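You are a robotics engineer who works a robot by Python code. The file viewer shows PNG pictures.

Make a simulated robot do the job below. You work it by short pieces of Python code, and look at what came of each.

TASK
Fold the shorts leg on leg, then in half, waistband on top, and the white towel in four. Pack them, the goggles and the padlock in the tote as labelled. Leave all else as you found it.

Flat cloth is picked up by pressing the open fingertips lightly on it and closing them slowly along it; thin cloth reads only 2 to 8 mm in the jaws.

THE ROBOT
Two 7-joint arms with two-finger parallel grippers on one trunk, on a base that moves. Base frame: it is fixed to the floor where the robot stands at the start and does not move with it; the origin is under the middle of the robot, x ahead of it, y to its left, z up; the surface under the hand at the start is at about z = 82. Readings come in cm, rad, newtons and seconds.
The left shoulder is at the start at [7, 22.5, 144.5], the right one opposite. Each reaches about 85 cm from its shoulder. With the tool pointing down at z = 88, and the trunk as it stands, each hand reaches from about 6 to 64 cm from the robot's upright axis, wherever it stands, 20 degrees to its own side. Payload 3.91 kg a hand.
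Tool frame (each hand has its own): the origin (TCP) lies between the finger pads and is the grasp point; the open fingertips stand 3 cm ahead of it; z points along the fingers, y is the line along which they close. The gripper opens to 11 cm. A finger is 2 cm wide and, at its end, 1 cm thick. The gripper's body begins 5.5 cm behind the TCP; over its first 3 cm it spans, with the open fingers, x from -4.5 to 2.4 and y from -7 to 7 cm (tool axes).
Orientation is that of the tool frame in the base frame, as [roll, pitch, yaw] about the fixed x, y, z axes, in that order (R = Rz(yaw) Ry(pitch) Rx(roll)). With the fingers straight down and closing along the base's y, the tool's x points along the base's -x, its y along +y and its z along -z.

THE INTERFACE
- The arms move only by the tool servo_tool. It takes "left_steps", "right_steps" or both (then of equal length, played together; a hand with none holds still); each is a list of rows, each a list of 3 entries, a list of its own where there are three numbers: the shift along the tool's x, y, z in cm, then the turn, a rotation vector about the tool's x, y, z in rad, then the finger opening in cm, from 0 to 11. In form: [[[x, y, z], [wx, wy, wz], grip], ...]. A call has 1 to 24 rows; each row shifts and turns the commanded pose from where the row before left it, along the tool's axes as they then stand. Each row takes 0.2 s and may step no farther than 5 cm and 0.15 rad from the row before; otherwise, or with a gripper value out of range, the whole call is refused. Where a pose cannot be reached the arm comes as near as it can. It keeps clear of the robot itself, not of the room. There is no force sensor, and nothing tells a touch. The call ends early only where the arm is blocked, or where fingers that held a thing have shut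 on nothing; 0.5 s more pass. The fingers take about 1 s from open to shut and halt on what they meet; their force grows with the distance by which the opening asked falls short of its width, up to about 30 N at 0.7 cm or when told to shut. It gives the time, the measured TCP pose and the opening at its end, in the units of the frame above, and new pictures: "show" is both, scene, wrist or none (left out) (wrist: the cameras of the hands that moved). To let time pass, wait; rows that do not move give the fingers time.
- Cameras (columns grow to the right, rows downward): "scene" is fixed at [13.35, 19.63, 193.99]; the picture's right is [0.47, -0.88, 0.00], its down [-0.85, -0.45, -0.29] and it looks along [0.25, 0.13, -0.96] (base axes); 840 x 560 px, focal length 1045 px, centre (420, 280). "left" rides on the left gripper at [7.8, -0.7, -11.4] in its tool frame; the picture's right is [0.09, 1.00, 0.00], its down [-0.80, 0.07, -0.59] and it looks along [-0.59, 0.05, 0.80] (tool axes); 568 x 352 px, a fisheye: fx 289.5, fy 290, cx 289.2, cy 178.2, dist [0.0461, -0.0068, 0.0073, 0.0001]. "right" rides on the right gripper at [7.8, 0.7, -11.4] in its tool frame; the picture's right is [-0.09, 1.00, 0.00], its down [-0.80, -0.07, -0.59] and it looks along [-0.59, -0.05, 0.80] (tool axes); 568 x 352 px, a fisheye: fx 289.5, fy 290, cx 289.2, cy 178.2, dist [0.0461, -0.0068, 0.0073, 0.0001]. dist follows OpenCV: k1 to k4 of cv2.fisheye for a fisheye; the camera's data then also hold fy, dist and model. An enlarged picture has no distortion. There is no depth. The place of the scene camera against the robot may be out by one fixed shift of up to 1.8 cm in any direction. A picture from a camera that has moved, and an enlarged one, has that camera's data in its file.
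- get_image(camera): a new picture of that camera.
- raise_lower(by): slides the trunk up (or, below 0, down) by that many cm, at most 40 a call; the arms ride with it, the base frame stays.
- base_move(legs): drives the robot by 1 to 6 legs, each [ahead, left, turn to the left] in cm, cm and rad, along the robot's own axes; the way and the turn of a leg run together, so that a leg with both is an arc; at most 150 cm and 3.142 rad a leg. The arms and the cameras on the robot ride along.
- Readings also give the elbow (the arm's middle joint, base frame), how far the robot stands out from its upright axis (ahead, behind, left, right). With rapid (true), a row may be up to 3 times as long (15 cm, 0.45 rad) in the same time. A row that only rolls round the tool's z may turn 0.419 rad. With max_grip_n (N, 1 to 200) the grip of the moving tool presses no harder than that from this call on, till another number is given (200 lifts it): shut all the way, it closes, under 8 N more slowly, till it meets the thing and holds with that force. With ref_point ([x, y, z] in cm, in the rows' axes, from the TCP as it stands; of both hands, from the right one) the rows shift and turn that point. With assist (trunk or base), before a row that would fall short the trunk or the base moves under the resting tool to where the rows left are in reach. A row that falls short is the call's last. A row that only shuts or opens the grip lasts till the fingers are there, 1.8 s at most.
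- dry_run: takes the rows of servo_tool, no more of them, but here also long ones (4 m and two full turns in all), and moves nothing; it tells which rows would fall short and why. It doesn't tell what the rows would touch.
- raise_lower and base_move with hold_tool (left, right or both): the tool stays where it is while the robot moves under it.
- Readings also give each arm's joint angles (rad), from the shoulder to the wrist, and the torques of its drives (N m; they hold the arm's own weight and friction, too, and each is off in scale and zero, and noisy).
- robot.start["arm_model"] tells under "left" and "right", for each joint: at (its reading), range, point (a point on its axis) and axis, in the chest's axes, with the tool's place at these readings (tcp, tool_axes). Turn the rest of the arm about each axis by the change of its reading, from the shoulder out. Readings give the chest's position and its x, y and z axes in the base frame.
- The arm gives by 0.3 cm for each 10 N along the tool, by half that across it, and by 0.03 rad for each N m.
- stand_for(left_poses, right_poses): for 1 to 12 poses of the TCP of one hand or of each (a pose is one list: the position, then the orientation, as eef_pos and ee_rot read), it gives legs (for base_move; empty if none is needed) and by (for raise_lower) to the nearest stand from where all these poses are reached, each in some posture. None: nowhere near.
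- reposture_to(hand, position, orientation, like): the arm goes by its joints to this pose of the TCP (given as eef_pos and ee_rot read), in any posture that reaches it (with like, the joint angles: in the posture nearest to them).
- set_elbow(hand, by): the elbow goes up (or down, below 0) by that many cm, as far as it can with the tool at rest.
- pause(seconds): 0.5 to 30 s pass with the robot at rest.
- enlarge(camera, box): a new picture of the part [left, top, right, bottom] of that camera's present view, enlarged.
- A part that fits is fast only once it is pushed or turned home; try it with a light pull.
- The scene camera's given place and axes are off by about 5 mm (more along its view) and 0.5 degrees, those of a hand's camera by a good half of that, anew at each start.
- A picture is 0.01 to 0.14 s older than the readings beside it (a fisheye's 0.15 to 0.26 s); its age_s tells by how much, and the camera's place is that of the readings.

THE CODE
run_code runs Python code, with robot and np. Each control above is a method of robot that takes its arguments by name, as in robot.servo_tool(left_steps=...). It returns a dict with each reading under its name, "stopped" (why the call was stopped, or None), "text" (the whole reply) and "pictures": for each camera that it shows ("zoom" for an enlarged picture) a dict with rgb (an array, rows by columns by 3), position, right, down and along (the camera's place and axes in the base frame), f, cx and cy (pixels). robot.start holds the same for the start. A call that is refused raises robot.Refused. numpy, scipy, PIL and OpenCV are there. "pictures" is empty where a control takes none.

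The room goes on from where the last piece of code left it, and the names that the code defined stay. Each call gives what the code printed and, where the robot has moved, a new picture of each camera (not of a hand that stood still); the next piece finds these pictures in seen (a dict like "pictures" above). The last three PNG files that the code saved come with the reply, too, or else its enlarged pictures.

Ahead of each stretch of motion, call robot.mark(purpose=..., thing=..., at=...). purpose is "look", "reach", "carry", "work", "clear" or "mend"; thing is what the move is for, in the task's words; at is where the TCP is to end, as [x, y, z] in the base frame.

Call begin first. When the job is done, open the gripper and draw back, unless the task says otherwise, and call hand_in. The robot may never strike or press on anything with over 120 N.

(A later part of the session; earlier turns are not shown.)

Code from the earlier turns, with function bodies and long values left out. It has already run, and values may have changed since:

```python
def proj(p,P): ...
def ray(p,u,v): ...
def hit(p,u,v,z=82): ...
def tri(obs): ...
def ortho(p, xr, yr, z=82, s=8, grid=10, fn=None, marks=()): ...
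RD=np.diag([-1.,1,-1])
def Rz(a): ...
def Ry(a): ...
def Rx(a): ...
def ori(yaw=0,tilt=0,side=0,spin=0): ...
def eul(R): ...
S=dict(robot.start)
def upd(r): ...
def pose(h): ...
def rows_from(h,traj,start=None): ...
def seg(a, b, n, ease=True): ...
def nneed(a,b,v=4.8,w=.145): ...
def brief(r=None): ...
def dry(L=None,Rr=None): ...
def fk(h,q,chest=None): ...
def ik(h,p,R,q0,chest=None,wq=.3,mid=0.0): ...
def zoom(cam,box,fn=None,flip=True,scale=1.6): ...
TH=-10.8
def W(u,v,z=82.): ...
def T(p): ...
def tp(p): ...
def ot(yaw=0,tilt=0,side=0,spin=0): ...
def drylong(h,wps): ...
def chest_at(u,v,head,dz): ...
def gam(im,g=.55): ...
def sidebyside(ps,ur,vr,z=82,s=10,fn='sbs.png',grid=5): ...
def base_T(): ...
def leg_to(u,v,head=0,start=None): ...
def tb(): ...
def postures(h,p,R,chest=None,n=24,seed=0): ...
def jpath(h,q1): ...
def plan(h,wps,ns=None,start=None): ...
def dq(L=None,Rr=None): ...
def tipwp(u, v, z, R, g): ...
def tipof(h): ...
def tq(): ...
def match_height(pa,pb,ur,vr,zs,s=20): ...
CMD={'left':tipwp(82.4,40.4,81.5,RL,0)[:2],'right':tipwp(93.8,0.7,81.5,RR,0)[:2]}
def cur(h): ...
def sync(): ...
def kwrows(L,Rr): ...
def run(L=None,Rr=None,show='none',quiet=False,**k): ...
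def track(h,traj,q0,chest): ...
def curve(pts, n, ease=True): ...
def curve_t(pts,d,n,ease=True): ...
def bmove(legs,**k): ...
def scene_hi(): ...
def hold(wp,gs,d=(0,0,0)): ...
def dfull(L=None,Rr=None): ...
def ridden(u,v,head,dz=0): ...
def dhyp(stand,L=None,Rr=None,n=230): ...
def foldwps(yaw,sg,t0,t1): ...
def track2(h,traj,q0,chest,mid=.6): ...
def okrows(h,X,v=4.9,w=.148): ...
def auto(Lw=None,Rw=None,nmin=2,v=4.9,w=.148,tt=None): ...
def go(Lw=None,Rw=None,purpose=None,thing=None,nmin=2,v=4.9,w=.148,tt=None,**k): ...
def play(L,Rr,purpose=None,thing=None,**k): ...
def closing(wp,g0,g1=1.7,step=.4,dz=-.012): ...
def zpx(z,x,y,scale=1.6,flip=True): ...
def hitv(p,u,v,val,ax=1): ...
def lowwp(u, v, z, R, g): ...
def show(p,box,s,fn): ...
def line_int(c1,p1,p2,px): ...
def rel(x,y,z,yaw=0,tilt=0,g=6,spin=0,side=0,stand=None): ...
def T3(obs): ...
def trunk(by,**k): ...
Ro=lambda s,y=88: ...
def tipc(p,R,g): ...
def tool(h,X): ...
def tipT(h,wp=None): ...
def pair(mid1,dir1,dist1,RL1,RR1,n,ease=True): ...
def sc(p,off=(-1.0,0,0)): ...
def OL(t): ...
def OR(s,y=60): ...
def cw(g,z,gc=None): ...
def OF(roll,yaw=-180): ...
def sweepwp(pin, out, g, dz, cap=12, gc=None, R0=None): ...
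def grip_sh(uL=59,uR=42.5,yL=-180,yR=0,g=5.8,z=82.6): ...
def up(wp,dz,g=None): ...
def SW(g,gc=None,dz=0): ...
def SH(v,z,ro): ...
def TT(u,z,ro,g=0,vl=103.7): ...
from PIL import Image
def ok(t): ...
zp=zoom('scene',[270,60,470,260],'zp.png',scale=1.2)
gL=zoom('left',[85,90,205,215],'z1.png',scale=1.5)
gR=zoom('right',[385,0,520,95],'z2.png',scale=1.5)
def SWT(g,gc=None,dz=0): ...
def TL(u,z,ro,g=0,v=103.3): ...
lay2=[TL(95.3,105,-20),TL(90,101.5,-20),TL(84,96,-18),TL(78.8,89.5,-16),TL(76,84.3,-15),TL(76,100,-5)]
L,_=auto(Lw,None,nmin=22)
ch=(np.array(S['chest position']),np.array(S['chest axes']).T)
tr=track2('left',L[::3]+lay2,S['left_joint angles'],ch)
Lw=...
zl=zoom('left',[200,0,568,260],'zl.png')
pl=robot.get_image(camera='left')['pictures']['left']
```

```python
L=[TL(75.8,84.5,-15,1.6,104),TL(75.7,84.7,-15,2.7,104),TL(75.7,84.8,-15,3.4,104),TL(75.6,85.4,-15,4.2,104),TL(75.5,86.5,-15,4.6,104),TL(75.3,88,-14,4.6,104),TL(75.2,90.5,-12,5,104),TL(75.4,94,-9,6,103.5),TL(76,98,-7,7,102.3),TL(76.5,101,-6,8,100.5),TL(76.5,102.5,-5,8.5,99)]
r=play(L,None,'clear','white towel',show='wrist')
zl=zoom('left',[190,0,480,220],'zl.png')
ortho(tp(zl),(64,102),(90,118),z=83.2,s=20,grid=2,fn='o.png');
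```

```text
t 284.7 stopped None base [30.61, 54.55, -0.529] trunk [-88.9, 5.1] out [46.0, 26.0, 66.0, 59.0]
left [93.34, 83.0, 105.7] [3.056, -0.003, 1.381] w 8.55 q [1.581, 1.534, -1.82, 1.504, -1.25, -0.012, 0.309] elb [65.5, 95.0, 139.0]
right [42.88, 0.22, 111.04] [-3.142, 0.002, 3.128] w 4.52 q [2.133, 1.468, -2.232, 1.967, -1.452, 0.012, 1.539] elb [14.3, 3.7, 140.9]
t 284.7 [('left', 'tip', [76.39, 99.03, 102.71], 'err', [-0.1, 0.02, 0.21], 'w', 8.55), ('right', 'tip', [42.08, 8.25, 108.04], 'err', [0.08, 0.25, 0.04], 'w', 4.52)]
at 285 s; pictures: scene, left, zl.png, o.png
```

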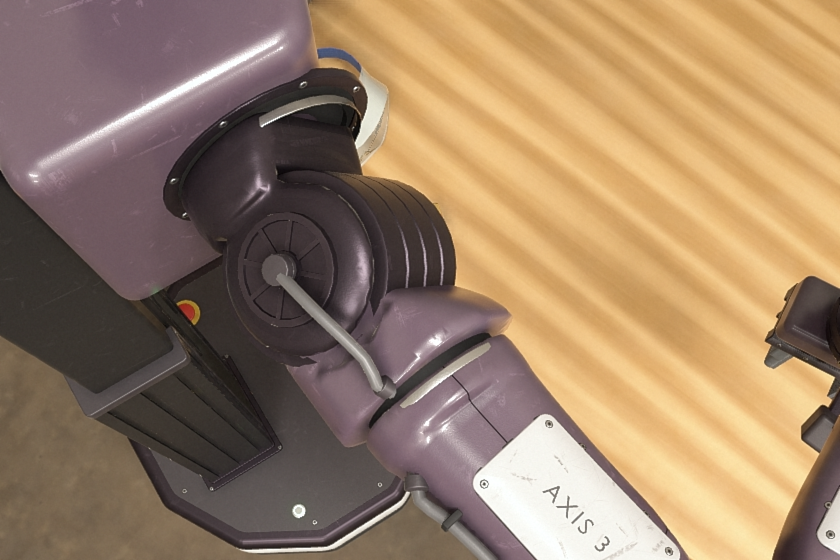

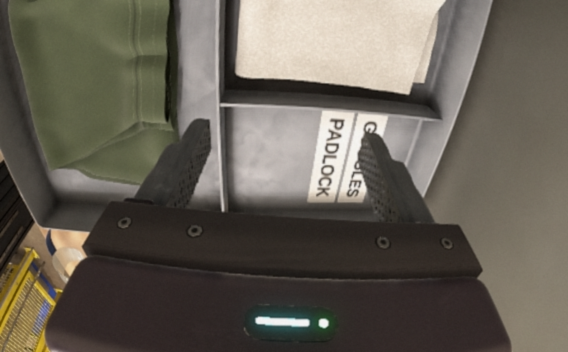

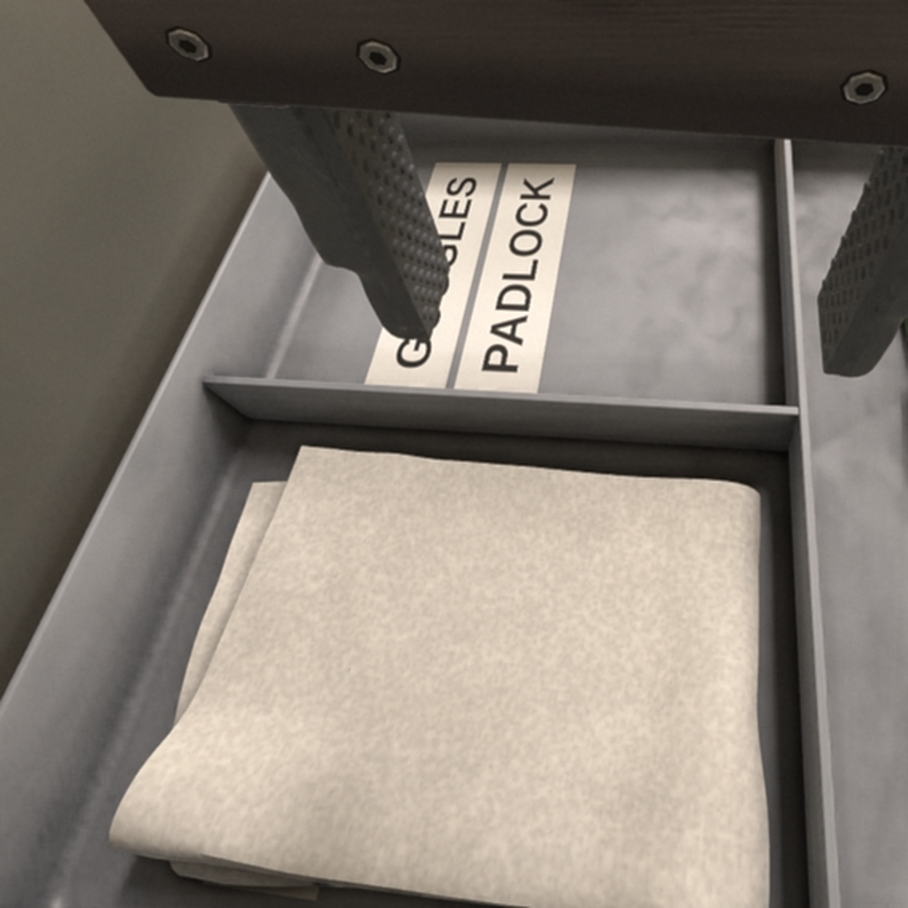

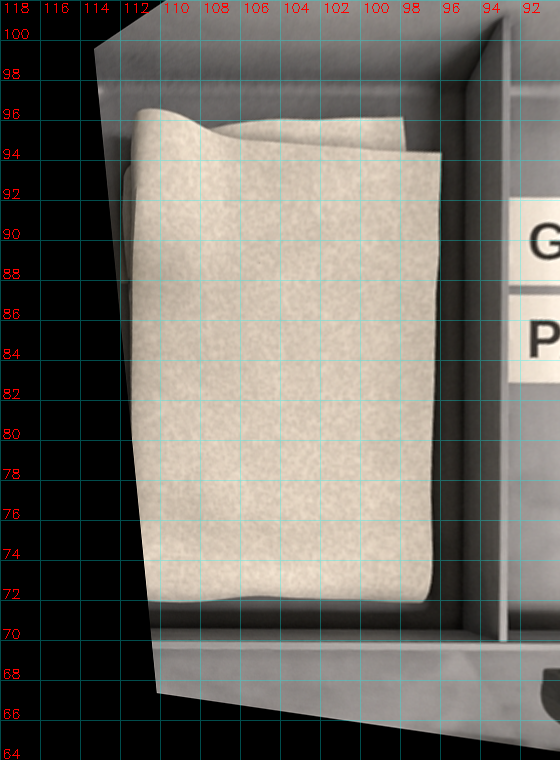

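```python
ims=[]
for z in (86.5,89):
    ims.append(np.hstack([ortho(tp(p),(30,54),(52,76),z=z,s=17,grid=2) for p in (gL,gR,sc(zp))]))
Image.fromarray(np.vstack(ims)).save('o.png')
print(T(gL['position']),T(gR['position']))
print('strap far top',T3([(gL,*zpx(gL,293,513,1.5)),(gR,*zpx(gR,652,276,1.5))]))
print('comp',[np.round(T(hit(zl,*zpx(zl,*p),87))[:2],1).tolist() for p in [(215,379),(795,410),(783,150)]])
```

```text
[ 77.08661792  60.83209546 124.72      ] [ 51.59393802  42.26639397 124.81      ]
strap far top (array([48.47, 63.06, 85.95]), array([0.11, 0.11]))
comp [[97.6, 94.3], [70.6, 94.4], [70.4, 79.3]]
at 285 s; pictures: o.png
```

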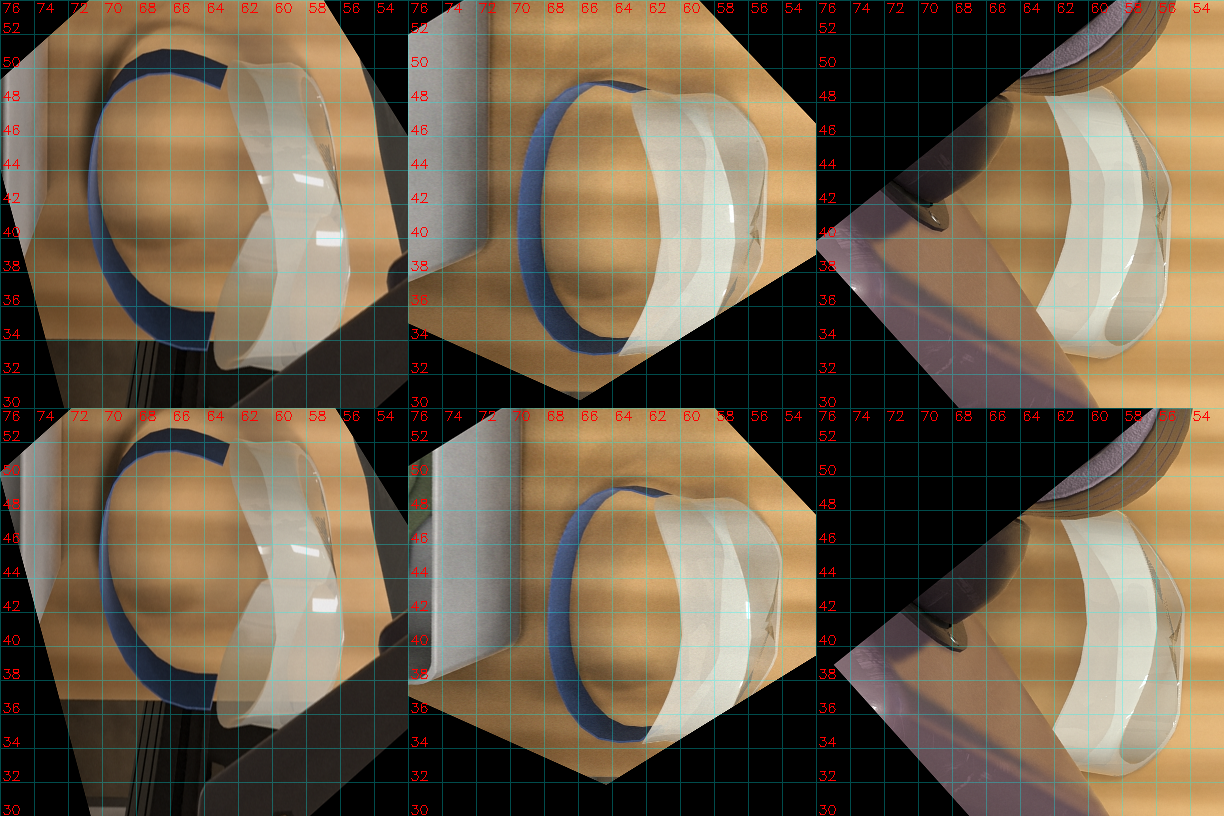

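```python
Lw=[tipc((60,78,102),Rz(48)@OF(-2,-180),7.5),tipc((44,61,97.5),Rz(8)@OF(0,-180),7),tipc((41,58.1,92.5),OF(0,-180),7)]
nxt=[tipc((41,58.1,85),OF(0,-180),7),tipc((41.5,58.1,95),OF(0,-180),7),tipc((60,68,98),Rz(45)@OF(0,-180),7),tipc((91.5,84.6,95),Rz(90)@OF(0,-180),7),tipc((91.5,84.6,85.3),Rz(90)@OF(0,-180),7)]
t=dq(Lw+nxt); print(t)
if 'every row' in t:
    r=go(Lw,None,'reach','goggles',nmin=14,show='wrist'); print(T(S['left_elbow']))
    zl=zoom('left',[140,0,440,220],'zl.png')
    Image.fromarray(np.hstack([ortho(tp(zl),(30,54),(52,76),z=z,s=22,grid=2) for z in (85.5,88.8)])).save('o.png')
```

```text
left hand would fall short: row 8 (row 8: joint 3 at its end (1 is at the shoulder); short by 3.2 cm and 0.0 rad; another posture of the arm reaches the last pose; with assist the robot looks for a place from which the rows are in reach)
at 285 s; pictures: scene
```

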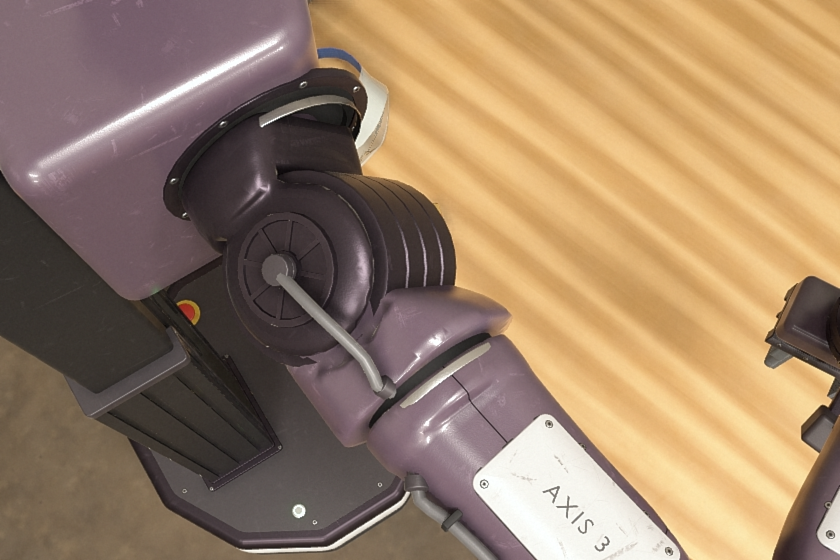

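```python
pre=Lw+nxt[:3]
for yaw in (90,75,60):
    print(yaw,[(u,ok(dq(pre+[tipc((u,84.6,95),Rz(yaw)@OF(0,-180),7),tipc((u,84.6,85.3),Rz(yaw)@OF(0,-180),7)]))[:60]) for u in (86,88,89.5)])
def PR(yaw,tilt): return Rz(TH)@Rz(yaw)@Ry(-tilt)@Rz(-180)@RD
print(T(PR(0,10)[:,2]),T(PR(0,10)[:,0]))
for tilt in (0,8,14):
    pk=[tipc((40,46,92),PR(-38.5,tilt),6),tipc((40,46,82.4),PR(-38.5,tilt),6),tipc((42,48,95),PR(-38.5,tilt),6)]
    for yaw,u in ((0,94.5),(40,94),(0,77)):
        print(tilt,yaw,u,ok(dq([Lw[0]]+pk+[tipc((65,65,98),PR(yaw/2,tilt),6),tipc((u,84,95),PR(yaw,tilt),6),tipc((u,84,82.8),PR(yaw,tilt),6)])))
```

```text
90 [(86, 'OK'), (88, 'OK'), (89.5, 'OK')]
75 [(86, 'OK'), (88, 'OK'), (89.5, 'OK')]
60 [(86, 'OK'), (88, 'OK'), (89.5, 'OK')]
[ 1.73648178e-01  6.18804192e-18 -9.84807753e-01] [9.84807753e-01 9.46083780e-17 1.73648178e-01]
0 0 94.5 row 6, 7 (row 6: joint 3 at its end (1 is at the shoulder); short by 1.3 cm and 0.0 rad; t
0 40 94 row 6, 7 (row 6: joint 3 at its end (1 is at the shoulder); short by 0.8 cm and 0.0 rad; t
0 0 77 OK
8 0 94.5 row 7 (row 7: joint 3 at its end (1 is at the shoulder); short by 4.1 cm and 0.0 rad; the 
8 40 94 row 7 (row 7: joint 3 at its end (1 is at the shoulder); short by 5.6 cm and 0.0 rad; the 
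8 0 77 OK
14 0 94.5 OK
14 40 94 row 7 (row 7: joint 3 at its end (1 is at the shoulder); short by 2.1 cm and 0.0 rad; anot
14 0 77 OK
at 285 s; pictures: scene
```

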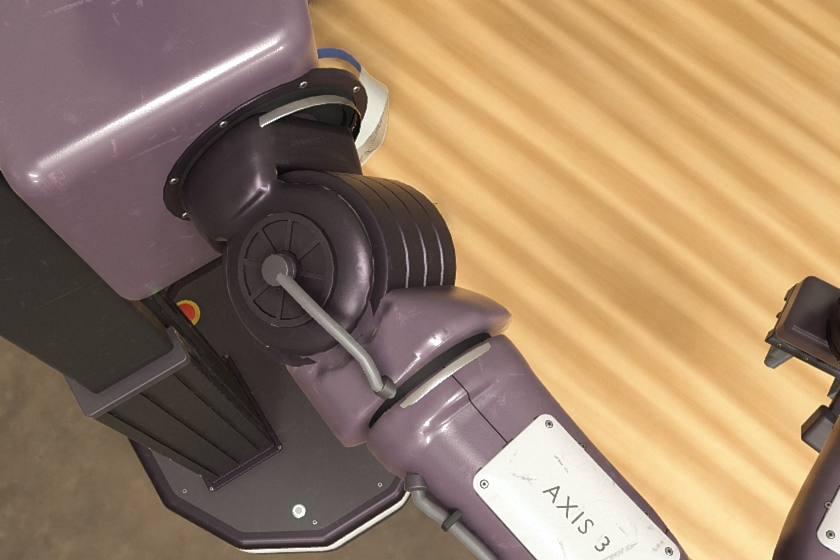

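```python
bt=base_T()
for dz in (0,-2,-3,-4,-6):
    for ug in (91,92.5):
        prog=Lw+nxt[:3]+[tipc((ug,84.6,95),Rz(90)@OF(0,-180),7),tipc((ug,84.6,85.3),Rz(90)@OF(0,-180),7),tipc((ug-2,84.6,95),Rz(90)@OF(0,-180),7),tipc((62,66,98),PR(25,0),6),tipc((40,46,92),PR(-38.5,0),6),tipc((40,46,82.4),PR(-38.5,0),6),tipc((42,48,95),PR(-38.5,0),6),tipc((75,84,95),PR(0,0),6),tipc((75,84,82.8),PR(0,0),6)]
        print(dz,ug,ok(dhyp(bt+(dz,),prog,None)))
```

```text
0 91 row 8 (row 8: joint 3 at its end (1 is at the shoulder); short by 1.7 cm and 0.0 rad; anot
0 92.5 row 8 (row 8: joint 3 at its end (1 is at the shoulder); short by 6.1 cm and 0.0 rad; anot
-2 91 OK
-2 92.5 row 8 (row 8: joint 3 at its end (1 is at the shoulder); short by 3.7 cm and 0.0 rad; anot
-3 91 OK
-3 92.5 row 8 (row 8: joint 3 at its end (1 is at the shoulder); short by 3.1 cm and 0.0 rad; anot
-4 91 OK
-4 92.5 row 8 (row 8: joint 3 at its end (1 is at the shoulder); short by 2.2 cm and 0.0 rad; anot
-6 91 row 2 (row 2: joint 4, 5 at its end (1 is at the shoulder); short by 14.0 cm and 0.419 rad
-6 92.5 row 2 (row 2: joint 4, 5 at its end (1 is at the shoulder); short by 14.0 cm and 0.419 rad
at 285 s; pictures: scene
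```

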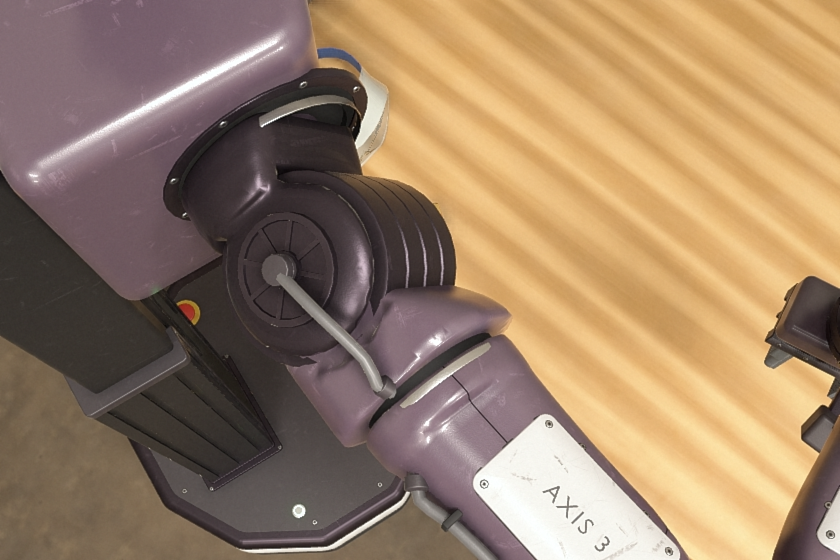

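```python
for ro in (-4,-6,-8):
    for ug in (91.5,92.5):
        prog=[tipc((60,78,102),Rz(48)@OF(ro,-180),7.5),tipc((44,61,97.5),Rz(8)@OF(ro,-180),7),tipc((41,58.8,92.5),OF(ro,-180),7),tipc((41,58,85.3),OF(ro,-180),7),tipc((41.5,58.1,95),OF(ro,-180),7),tipc((60,68,98),Rz(45)@OF(ro,-180),7),
          tipc((ug,84.6,95),Rz(90)@OF(ro,-180),7),tipc((ug,84.6,85.6),Rz(90)@OF(ro,-180),7),tipc((ug-2,84.6,95),Rz(90)@OF(ro,-180),7),tipc((62,66,98),PR(25,0),6),tipc((40,46,92),PR(-38.5,0),6),tipc((40,46,82.4),PR(-38.5,0),6),tipc((42,48,95),PR(-38.5,0),6),tipc((75,84,95),PR(0,0),6),tipc((75,84,82.8),PR(0,0),6)]
        print(ro,ug,ok(dq(prog)))
```

```text
-4 91.5 OK
-4 92.5 row 8 (row 8: joint 3 at its end (1 is at the shoulder); short by 0.8 cm and 0.0 rad; anot
-6 91.5 OK
-6 92.5 OK
-8 91.5 OK
-8 92.5 OK
at 285 s; pictures: scene
```

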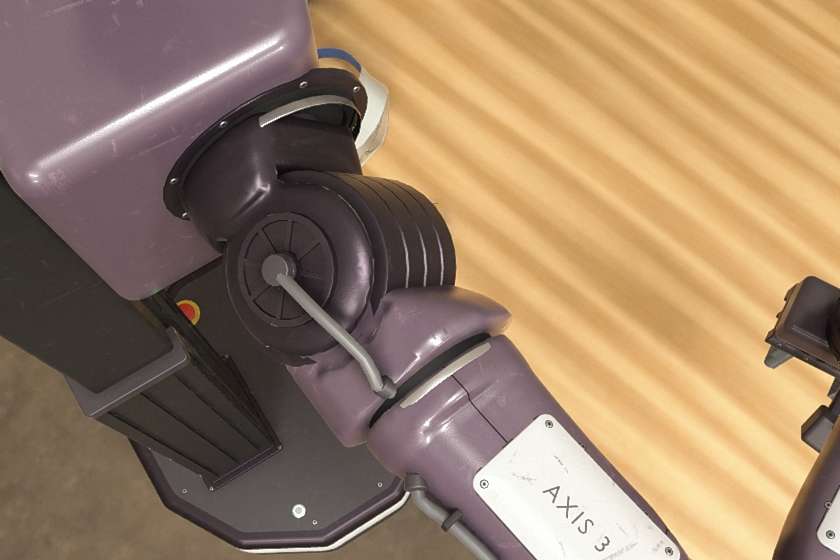

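```python
ro=-6
Lw=[tipc((60,78,102),Rz(48)@OF(ro,-180),7.5),tipc((44.5,62,97.5),Rz(8)@OF(ro,-180),7),tipc((41,58.7,92),OF(ro,-180),7)]
r=go(Lw,None,'reach','goggles',nmin=15,show='wrist'); print(T(S['left_elbow']))
zl=zoom('left',[140,0,440,220],'zl.png')
Image.fromarray(np.hstack([ortho(tp(zl),(30,54),(52,76),z=z,s=22,grid=2) for z in (85.5,88.8)])).save('o.png')
```

```text
t 289.1 stopped None base [30.61, 54.55, -0.529] trunk [-88.9, 5.1] out [43.0, 26.0, 42.0, 59.0]
left [51.35, 50.33, 95.06] [3.044, 0.0, -0.185] w 7.05 q [1.213, 0.469, -2.072, 2.236, -1.108, -0.702, 0.429] elb [75.9, 68.2, 128.9]
right [42.79, 0.06, 110.98] [3.14, 0.002, 3.126] w 4.52 q [2.154, 1.466, -2.253, 1.969, -1.45, 0.012, 1.543] elb [14.3, 3.7, 140.9]
t 289.1 [('left', 'tip', [41.01, 58.77, 92.07], 'err', [0.01, 0.05, 0.08], 'w', 7.05), ('right', 'tip', [42.03, 8.08, 107.98], 'err', [0.02, 0.08, -0.02], 'w', 4.52)]
[ 61.77619668  81.21423228 128.9       ]
at 289 s; pictures: scene, left, zl.png, o.png
```

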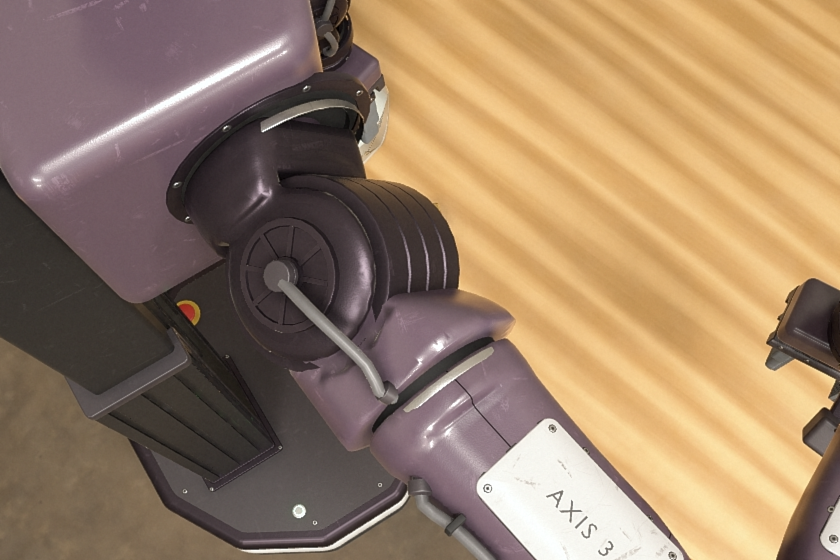

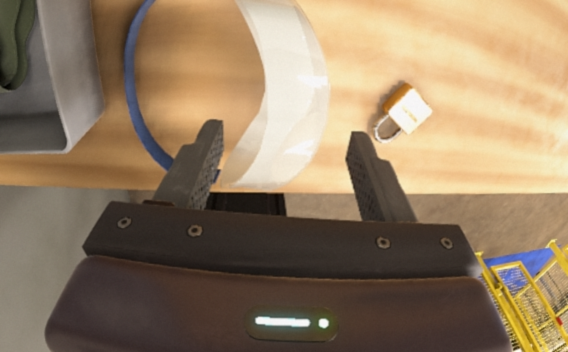

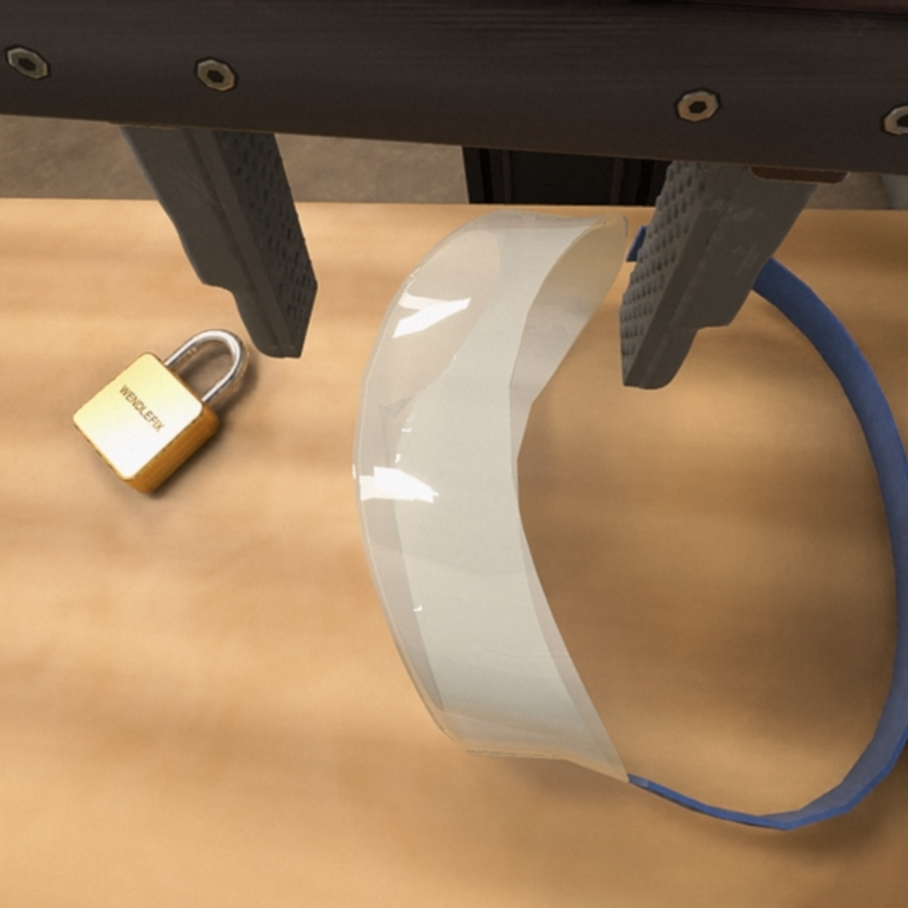

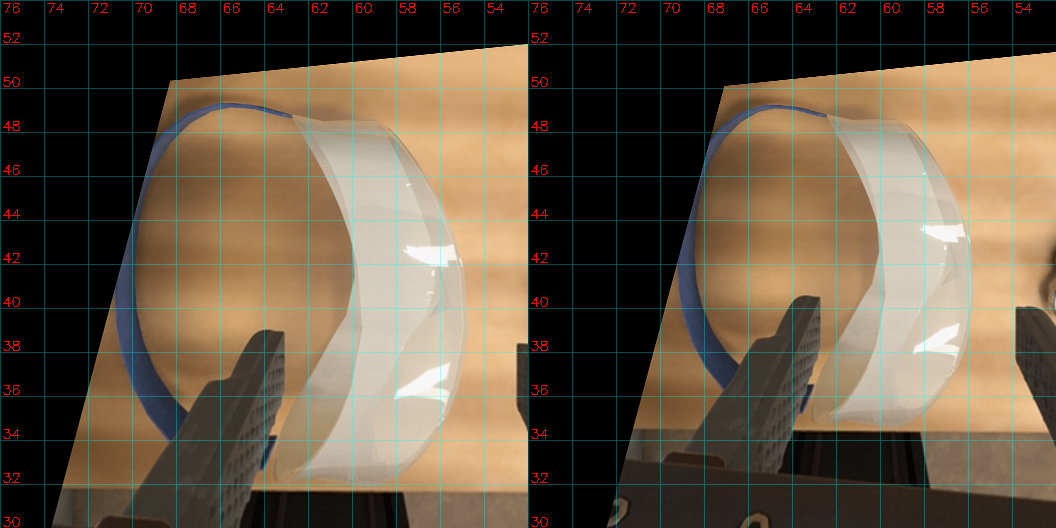

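```python
pk=zoom('left',[360,70,450,160],'zp.png',scale=1.3)
gp=tipc((41,57.6,85.0),OF(ro,-180),6.6)
L=seg(cur('left'),tipc((41,57.9,88.5),OF(ro,-180),6.8),2); L+=seg(L[-1],gp,3)
r=play(L,None,'reach','goggles',quiet=True)
if r and abs(T(pose('left')[0]-CMD['left'][0])[2])<.3:
    r=play([(gp[0],gp[1],0.)],None,'reach','goggles',max_grip_n=15,show='wrist')
    zl=zoom('left',[140,0,440,220],'zl.png')
```

```text
t 290.5 [('left', 'tip', [40.99, 57.69, 85.03], 'err', [-0.01, 0.06, 0.04], 'w', 6.76), ('right', 'tip', [42.03, 8.06, 107.98], 'err', [0.02, 0.06, -0.02], 'w', 4.52)]
t 292.0 stopped None base [30.61, 54.55, -0.529] trunk [-88.9, 5.1] out [43.0, 26.0, 40.0, 59.0]
left [51.12, 49.23, 88.1] [3.049, -0.002, -0.189] w 4.76 q [1.089, 0.426, -2.145, 2.009, -0.887, -0.74, 0.192] elb [74.3, 67.8, 125.5]
right [42.77, 0.05, 110.97] [3.14, 0.002, 3.126] w 4.52 q [2.154, 1.466, -2.253, 1.969, -1.45, 0.012, 1.543] elb [14.3, 3.7, 140.9]
t 292.0 [('left', 'tip', [41.0, 57.66, 85.11], 'err', [-0.01, 0.02, 0.12], 'w', 4.76), ('right', 'tip', [42.01, 8.07, 107.97], 'err', [0.0, 0.06, -0.03], 'w', 4.52)]
at 292 s; pictures: scene, left, zp.png, zl.png
```

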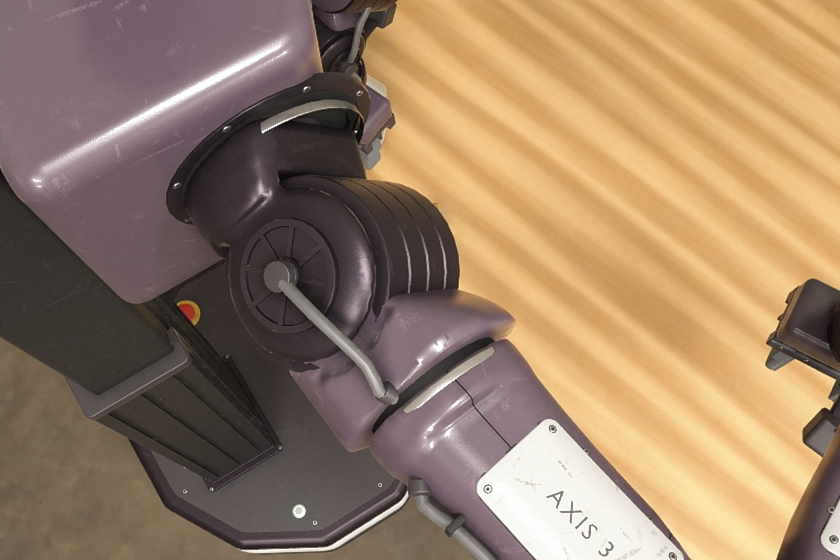

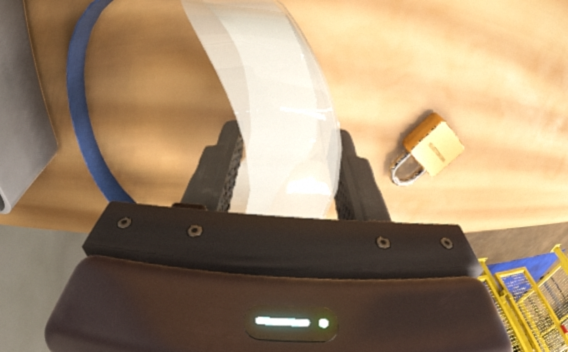

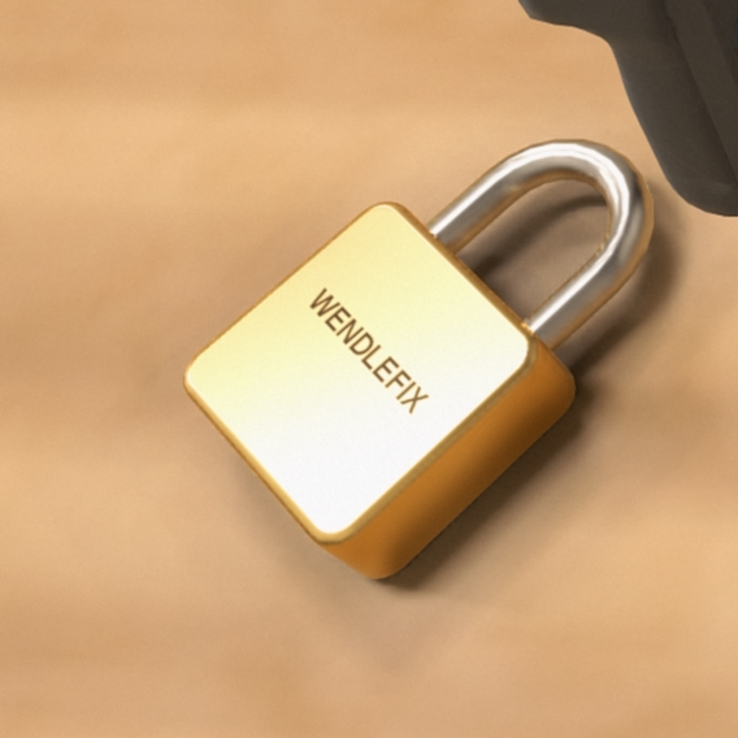

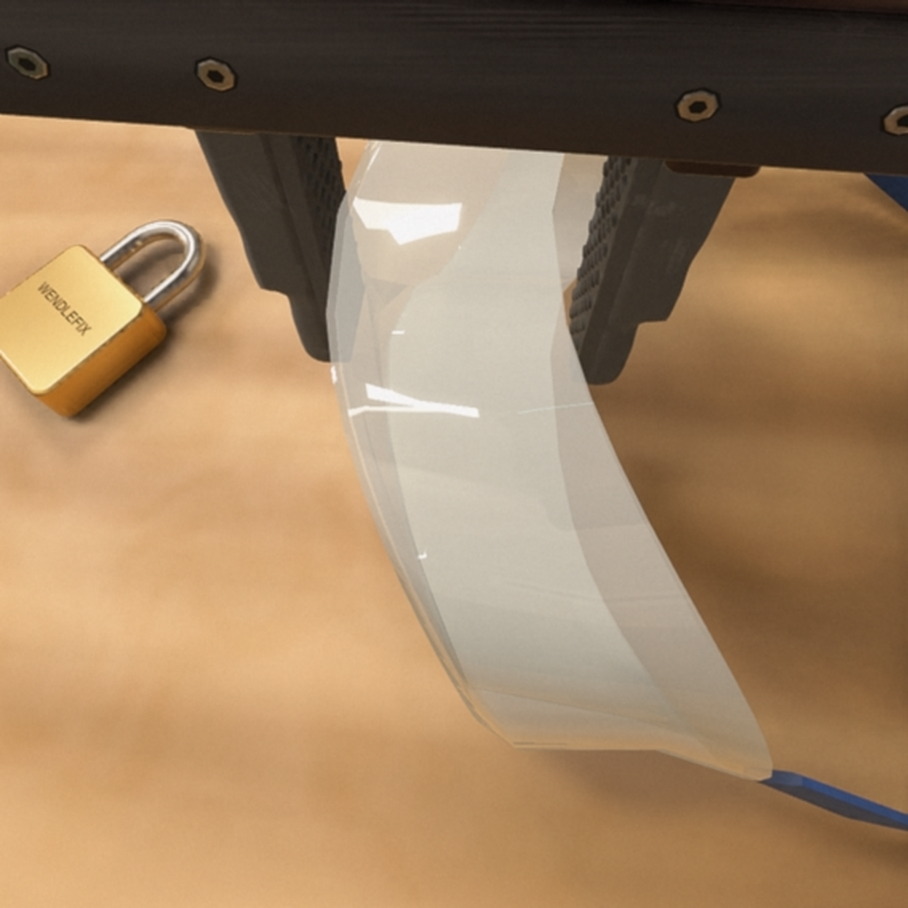

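```python
pk2=zoom('left',[375,100,475,200],None)
Lw=[tipc((41.6,57.8,92),OF(ro,-180),0),tipc((47,60,97.5),Rz(10)@OF(ro,-180),0),tipc((68,72,99),Rz(52)@OF(ro,-180),0),tipc((88,83.6,97),Rz(88)@OF(ro,-180),0),tipc((91.3,84.6,93.3),Rz(90)@OF(ro,-180),0)]
print(dq(Lw+[tipc((91.8,84.6,85.4),Rz(90)@OF(ro,-180),0)]))
r=go(Lw,None,'carry','goggles',nmin=22,show='wrist'); print(T(S['left_elbow']))
zl=zoom('left',[30,0,430,230],'zl.png')
pl=robot.get_image(camera='left')['pictures']['left']
Image.fromarray(np.hstack([ortho(tp(pl),(68,102),(70,100),z=z,s=17,grid=2) for z in (87,93.5)])).save('o.png')
```

```text
every row is in reach
t 297.6 stopped None base [30.61, 54.55, -0.529] trunk [-88.9, 5.1] out [64.0, 26.0, 57.0, 59.0]
left [105.23, 66.21, 96.41] [3.035, -0.007, 1.381] w 4.38 q [1.347, 0.75, -1.861, 0.71, -1.049, 0.171, 0.386] elb [76.9, 75.8, 133.7]
right [42.84, 0.14, 111.01] [3.14, 0.002, 3.128] w 4.52 q [2.155, 1.471, -2.253, 1.97, -1.452, 0.01, 1.539] elb [14.1, 3.8, 140.9]
t 297.6 [('left', 'tip', [91.28, 84.78, 93.42], 'err', [-0.03, 0.16, 0.13], 'w', 4.38), ('right', 'tip', [42.06, 8.17, 108.01], 'err', [0.05, 0.16, 0.01], 'w', 4.52)]
[ 61.33438594  88.8669967  133.7       ]
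at 298 s; pictures: scene, left, zl.png, o.png
```

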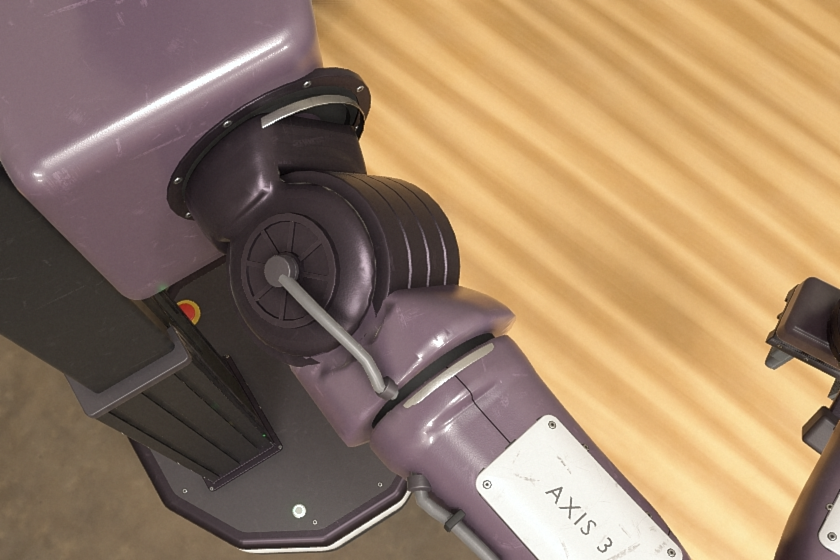

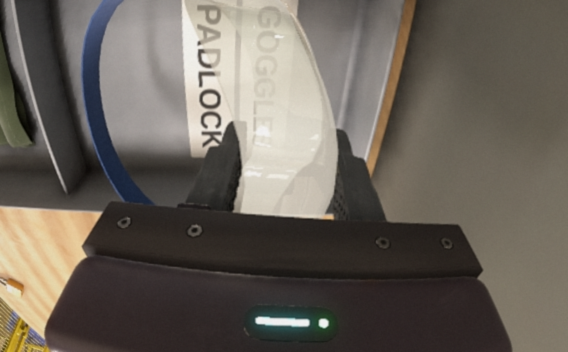

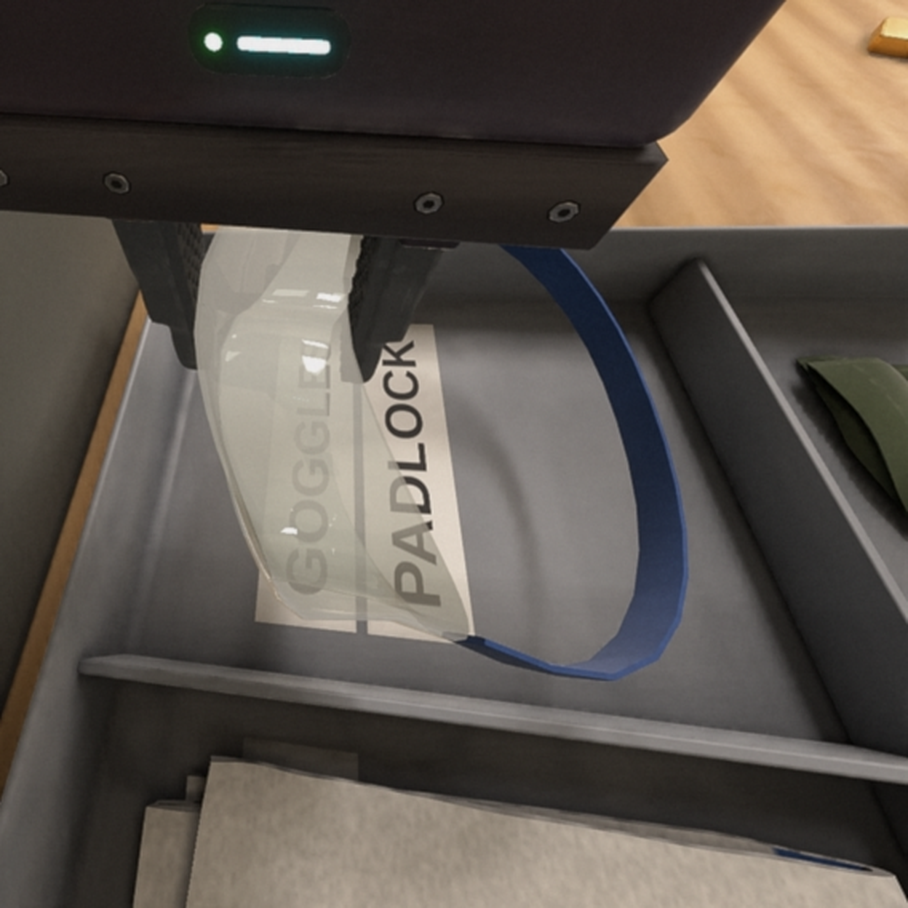

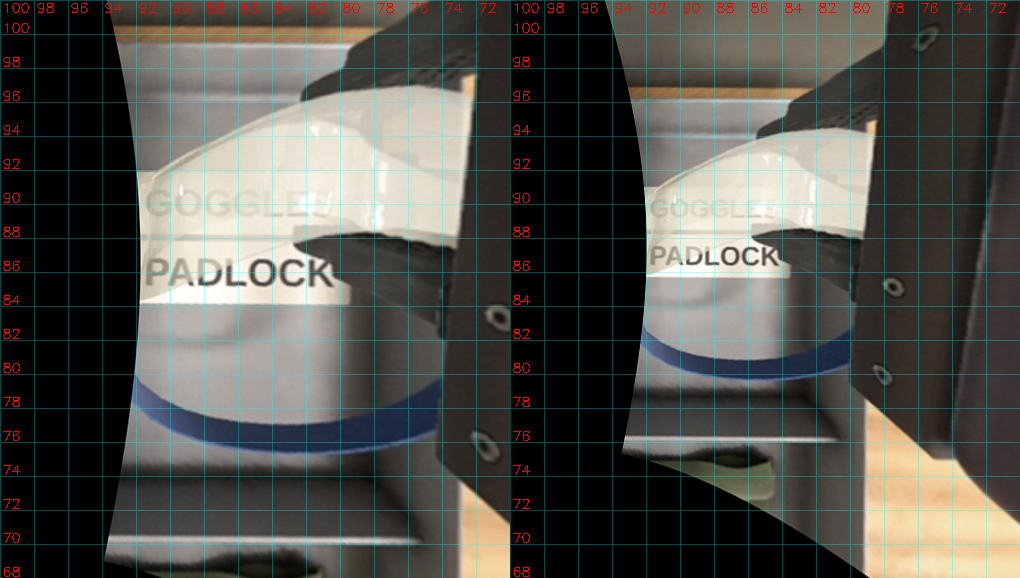

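```python
print([np.round(T(hit(zl,*zpx(zl,*p),z)),1).tolist() for p,z in [((610,679),93),((470,638),94),((688,560),92.3)]])
RG=Rz(90)@OF(ro,-180)
L=seg(cur('left'),tipc((91.8,84.25,89),RG,0),2); L+=seg(L[-1],tipc((91.8,84.25,86.3),RG,0),2); L+=seg(L[-1],tipc((91.8,84.25,85.4),RG,0),2)
r=play(L,None,'carry','goggles',show='wrist')
zl=zoom('left',[30,0,430,230],'zl.png')
```

```text
[[82.8, 92.8, 93.0], [86.0, 92.3, 94.0], [79.7, 90.1, 92.3]]
t 299.3 stopped None base [30.61, 54.55, -0.529] trunk [-88.9, 5.1] out [65.0, 26.0, 57.0, 59.0]
left [105.56, 65.68, 88.98] [3.065, -0.005, 1.389] w 4.47 q [1.164, 0.417, -2.332, 0.213, -0.744, 0.668, 0.637] elb [74.99, 67.3, 127.0]
right [42.78, 0.07, 110.96] [3.14, 0.002, 3.128] w 4.52 q [2.155, 1.471, -2.251, 1.97, -1.454, 0.012, 1.539] elb [14.2, 3.8, 140.8]
t 299.3 [('left', 'tip', [91.61, 84.31, 85.98], 'err', [-0.1, 0.05, 0.6], 'w', 4.47), ('right', 'tip', [42.01, 8.09, 107.96], 'err', [0.01, 0.08, -0.04], 'w', 4.52)]
at 299 s; pictures: scene, left, zl.png
```

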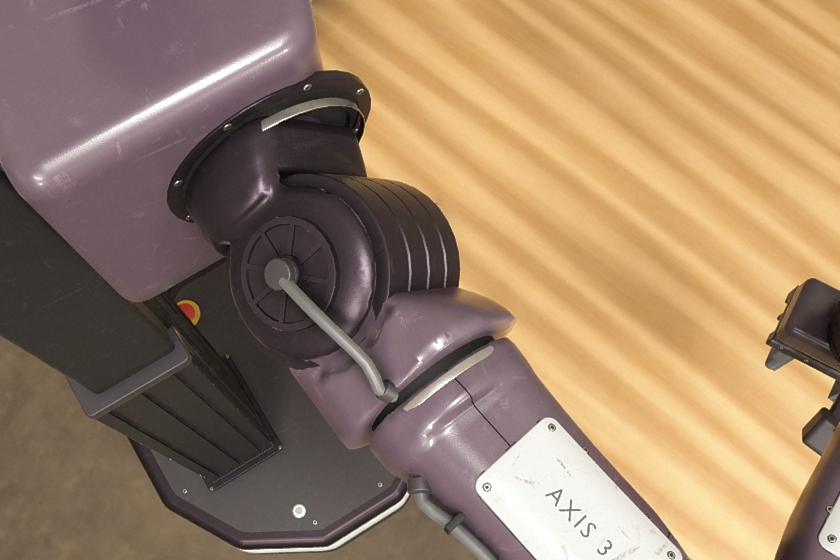

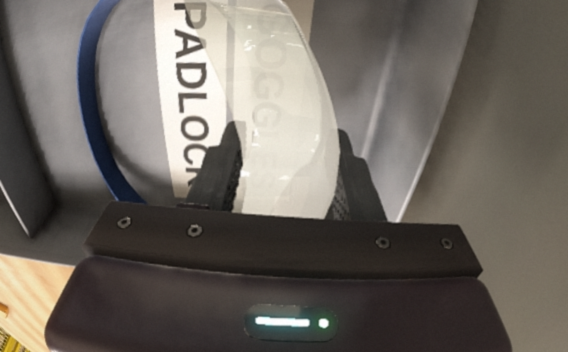

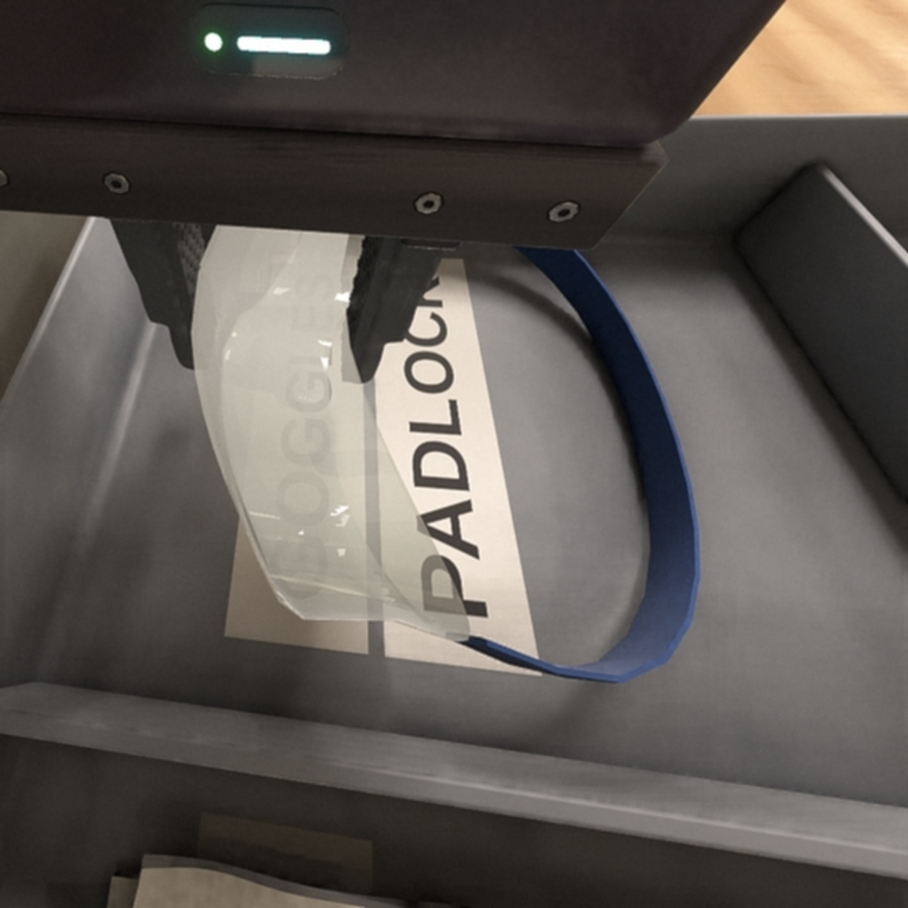

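```python
cs=[(388,200),(538,347),(330,548),(181,381)]
C=np.array([T(hit(pk,*zpx(pk,*p,1.3),83.6)) for p in cs]); print(C.round(2),C.mean(0).round(2))
print('foot',T(hit(pk,*zpx(pk,378,581,1.3),82)).round(2),'shackle',T(hit(pk,*zpx(pk,625,160,1.3),82.9)).round(2))
for i in range(4):
    d=C[(i+1)%4]-C[i]; print(np.linalg.norm(d).round(2),np.degrees(np.arctan2(d[1],d[0])).round(1))
L=[tipc((91.8,84.25,85.5),RG,5.2),tipc((91.8,84.25,85.5),RG,6.0),tipc((91.8,84.25,85.6),RG,6.3),tipc((91.7,84.25,86),RG,6.3),tipc((91.5,84.25,88),RG,6.3),tipc((91.2,84.25,91),RG,6.3),tipc((90.3,84,94.5),RG,6.3),tipc((88,83.3,97.5),RG,6.3),tipc((85,82.5,99),RG,6.3)]
r=play(L,None,'clear','goggles',show='wrist')
zl=zoom('left',[100,0,480,230],'zl.png')
ortho(tp(zl),(68,102),(70,100),z=85,s=20,grid=2,fn='o.png');
```

```text
[[37.43 45.82 83.6 ]
 [39.5  48.73 83.6 ]
 [42.27 46.85 83.6 ]
 [40.21 43.89 83.6 ]] [39.85 46.32 83.6 ]
foot [42.19 46.7  82.  ] shackle [36.29 48.77 82.9 ]
3.57 54.5
3.35 -34.2
3.6 -124.8
3.39 145.2
t 302.0 stopped None base [30.61, 54.55, -0.529] trunk [-88.9, 5.1] out [59.0, 26.0, 54.0, 59.0]
left [98.68, 65.24, 102.09] [3.035, -0.002, 1.387] w 6.29 q [1.644, 1.009, -2.068, 1.319, -1.07, 0.073, 0.682] elb [75.2, 83.0, 139.7]
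right [42.94, 0.08, 110.98] [3.14, 0.002, 3.128] w 4.52 q [2.154, 1.468, -2.253, 1.967, -1.452, 0.014, 1.539] elb [14.2, 3.8, 140.9]
t 302.0 [('left', 'tip', [85.03, 82.58, 99.11], 'err', [0.02, 0.08, 0.11], 'w', 6.29), ('right', 'tip', [42.17, 8.13, 107.98], 'err', [0.16, 0.12, -0.02], 'w', 4.52)]
at 302 s; pictures: scene, left, zl.png, o.png
```

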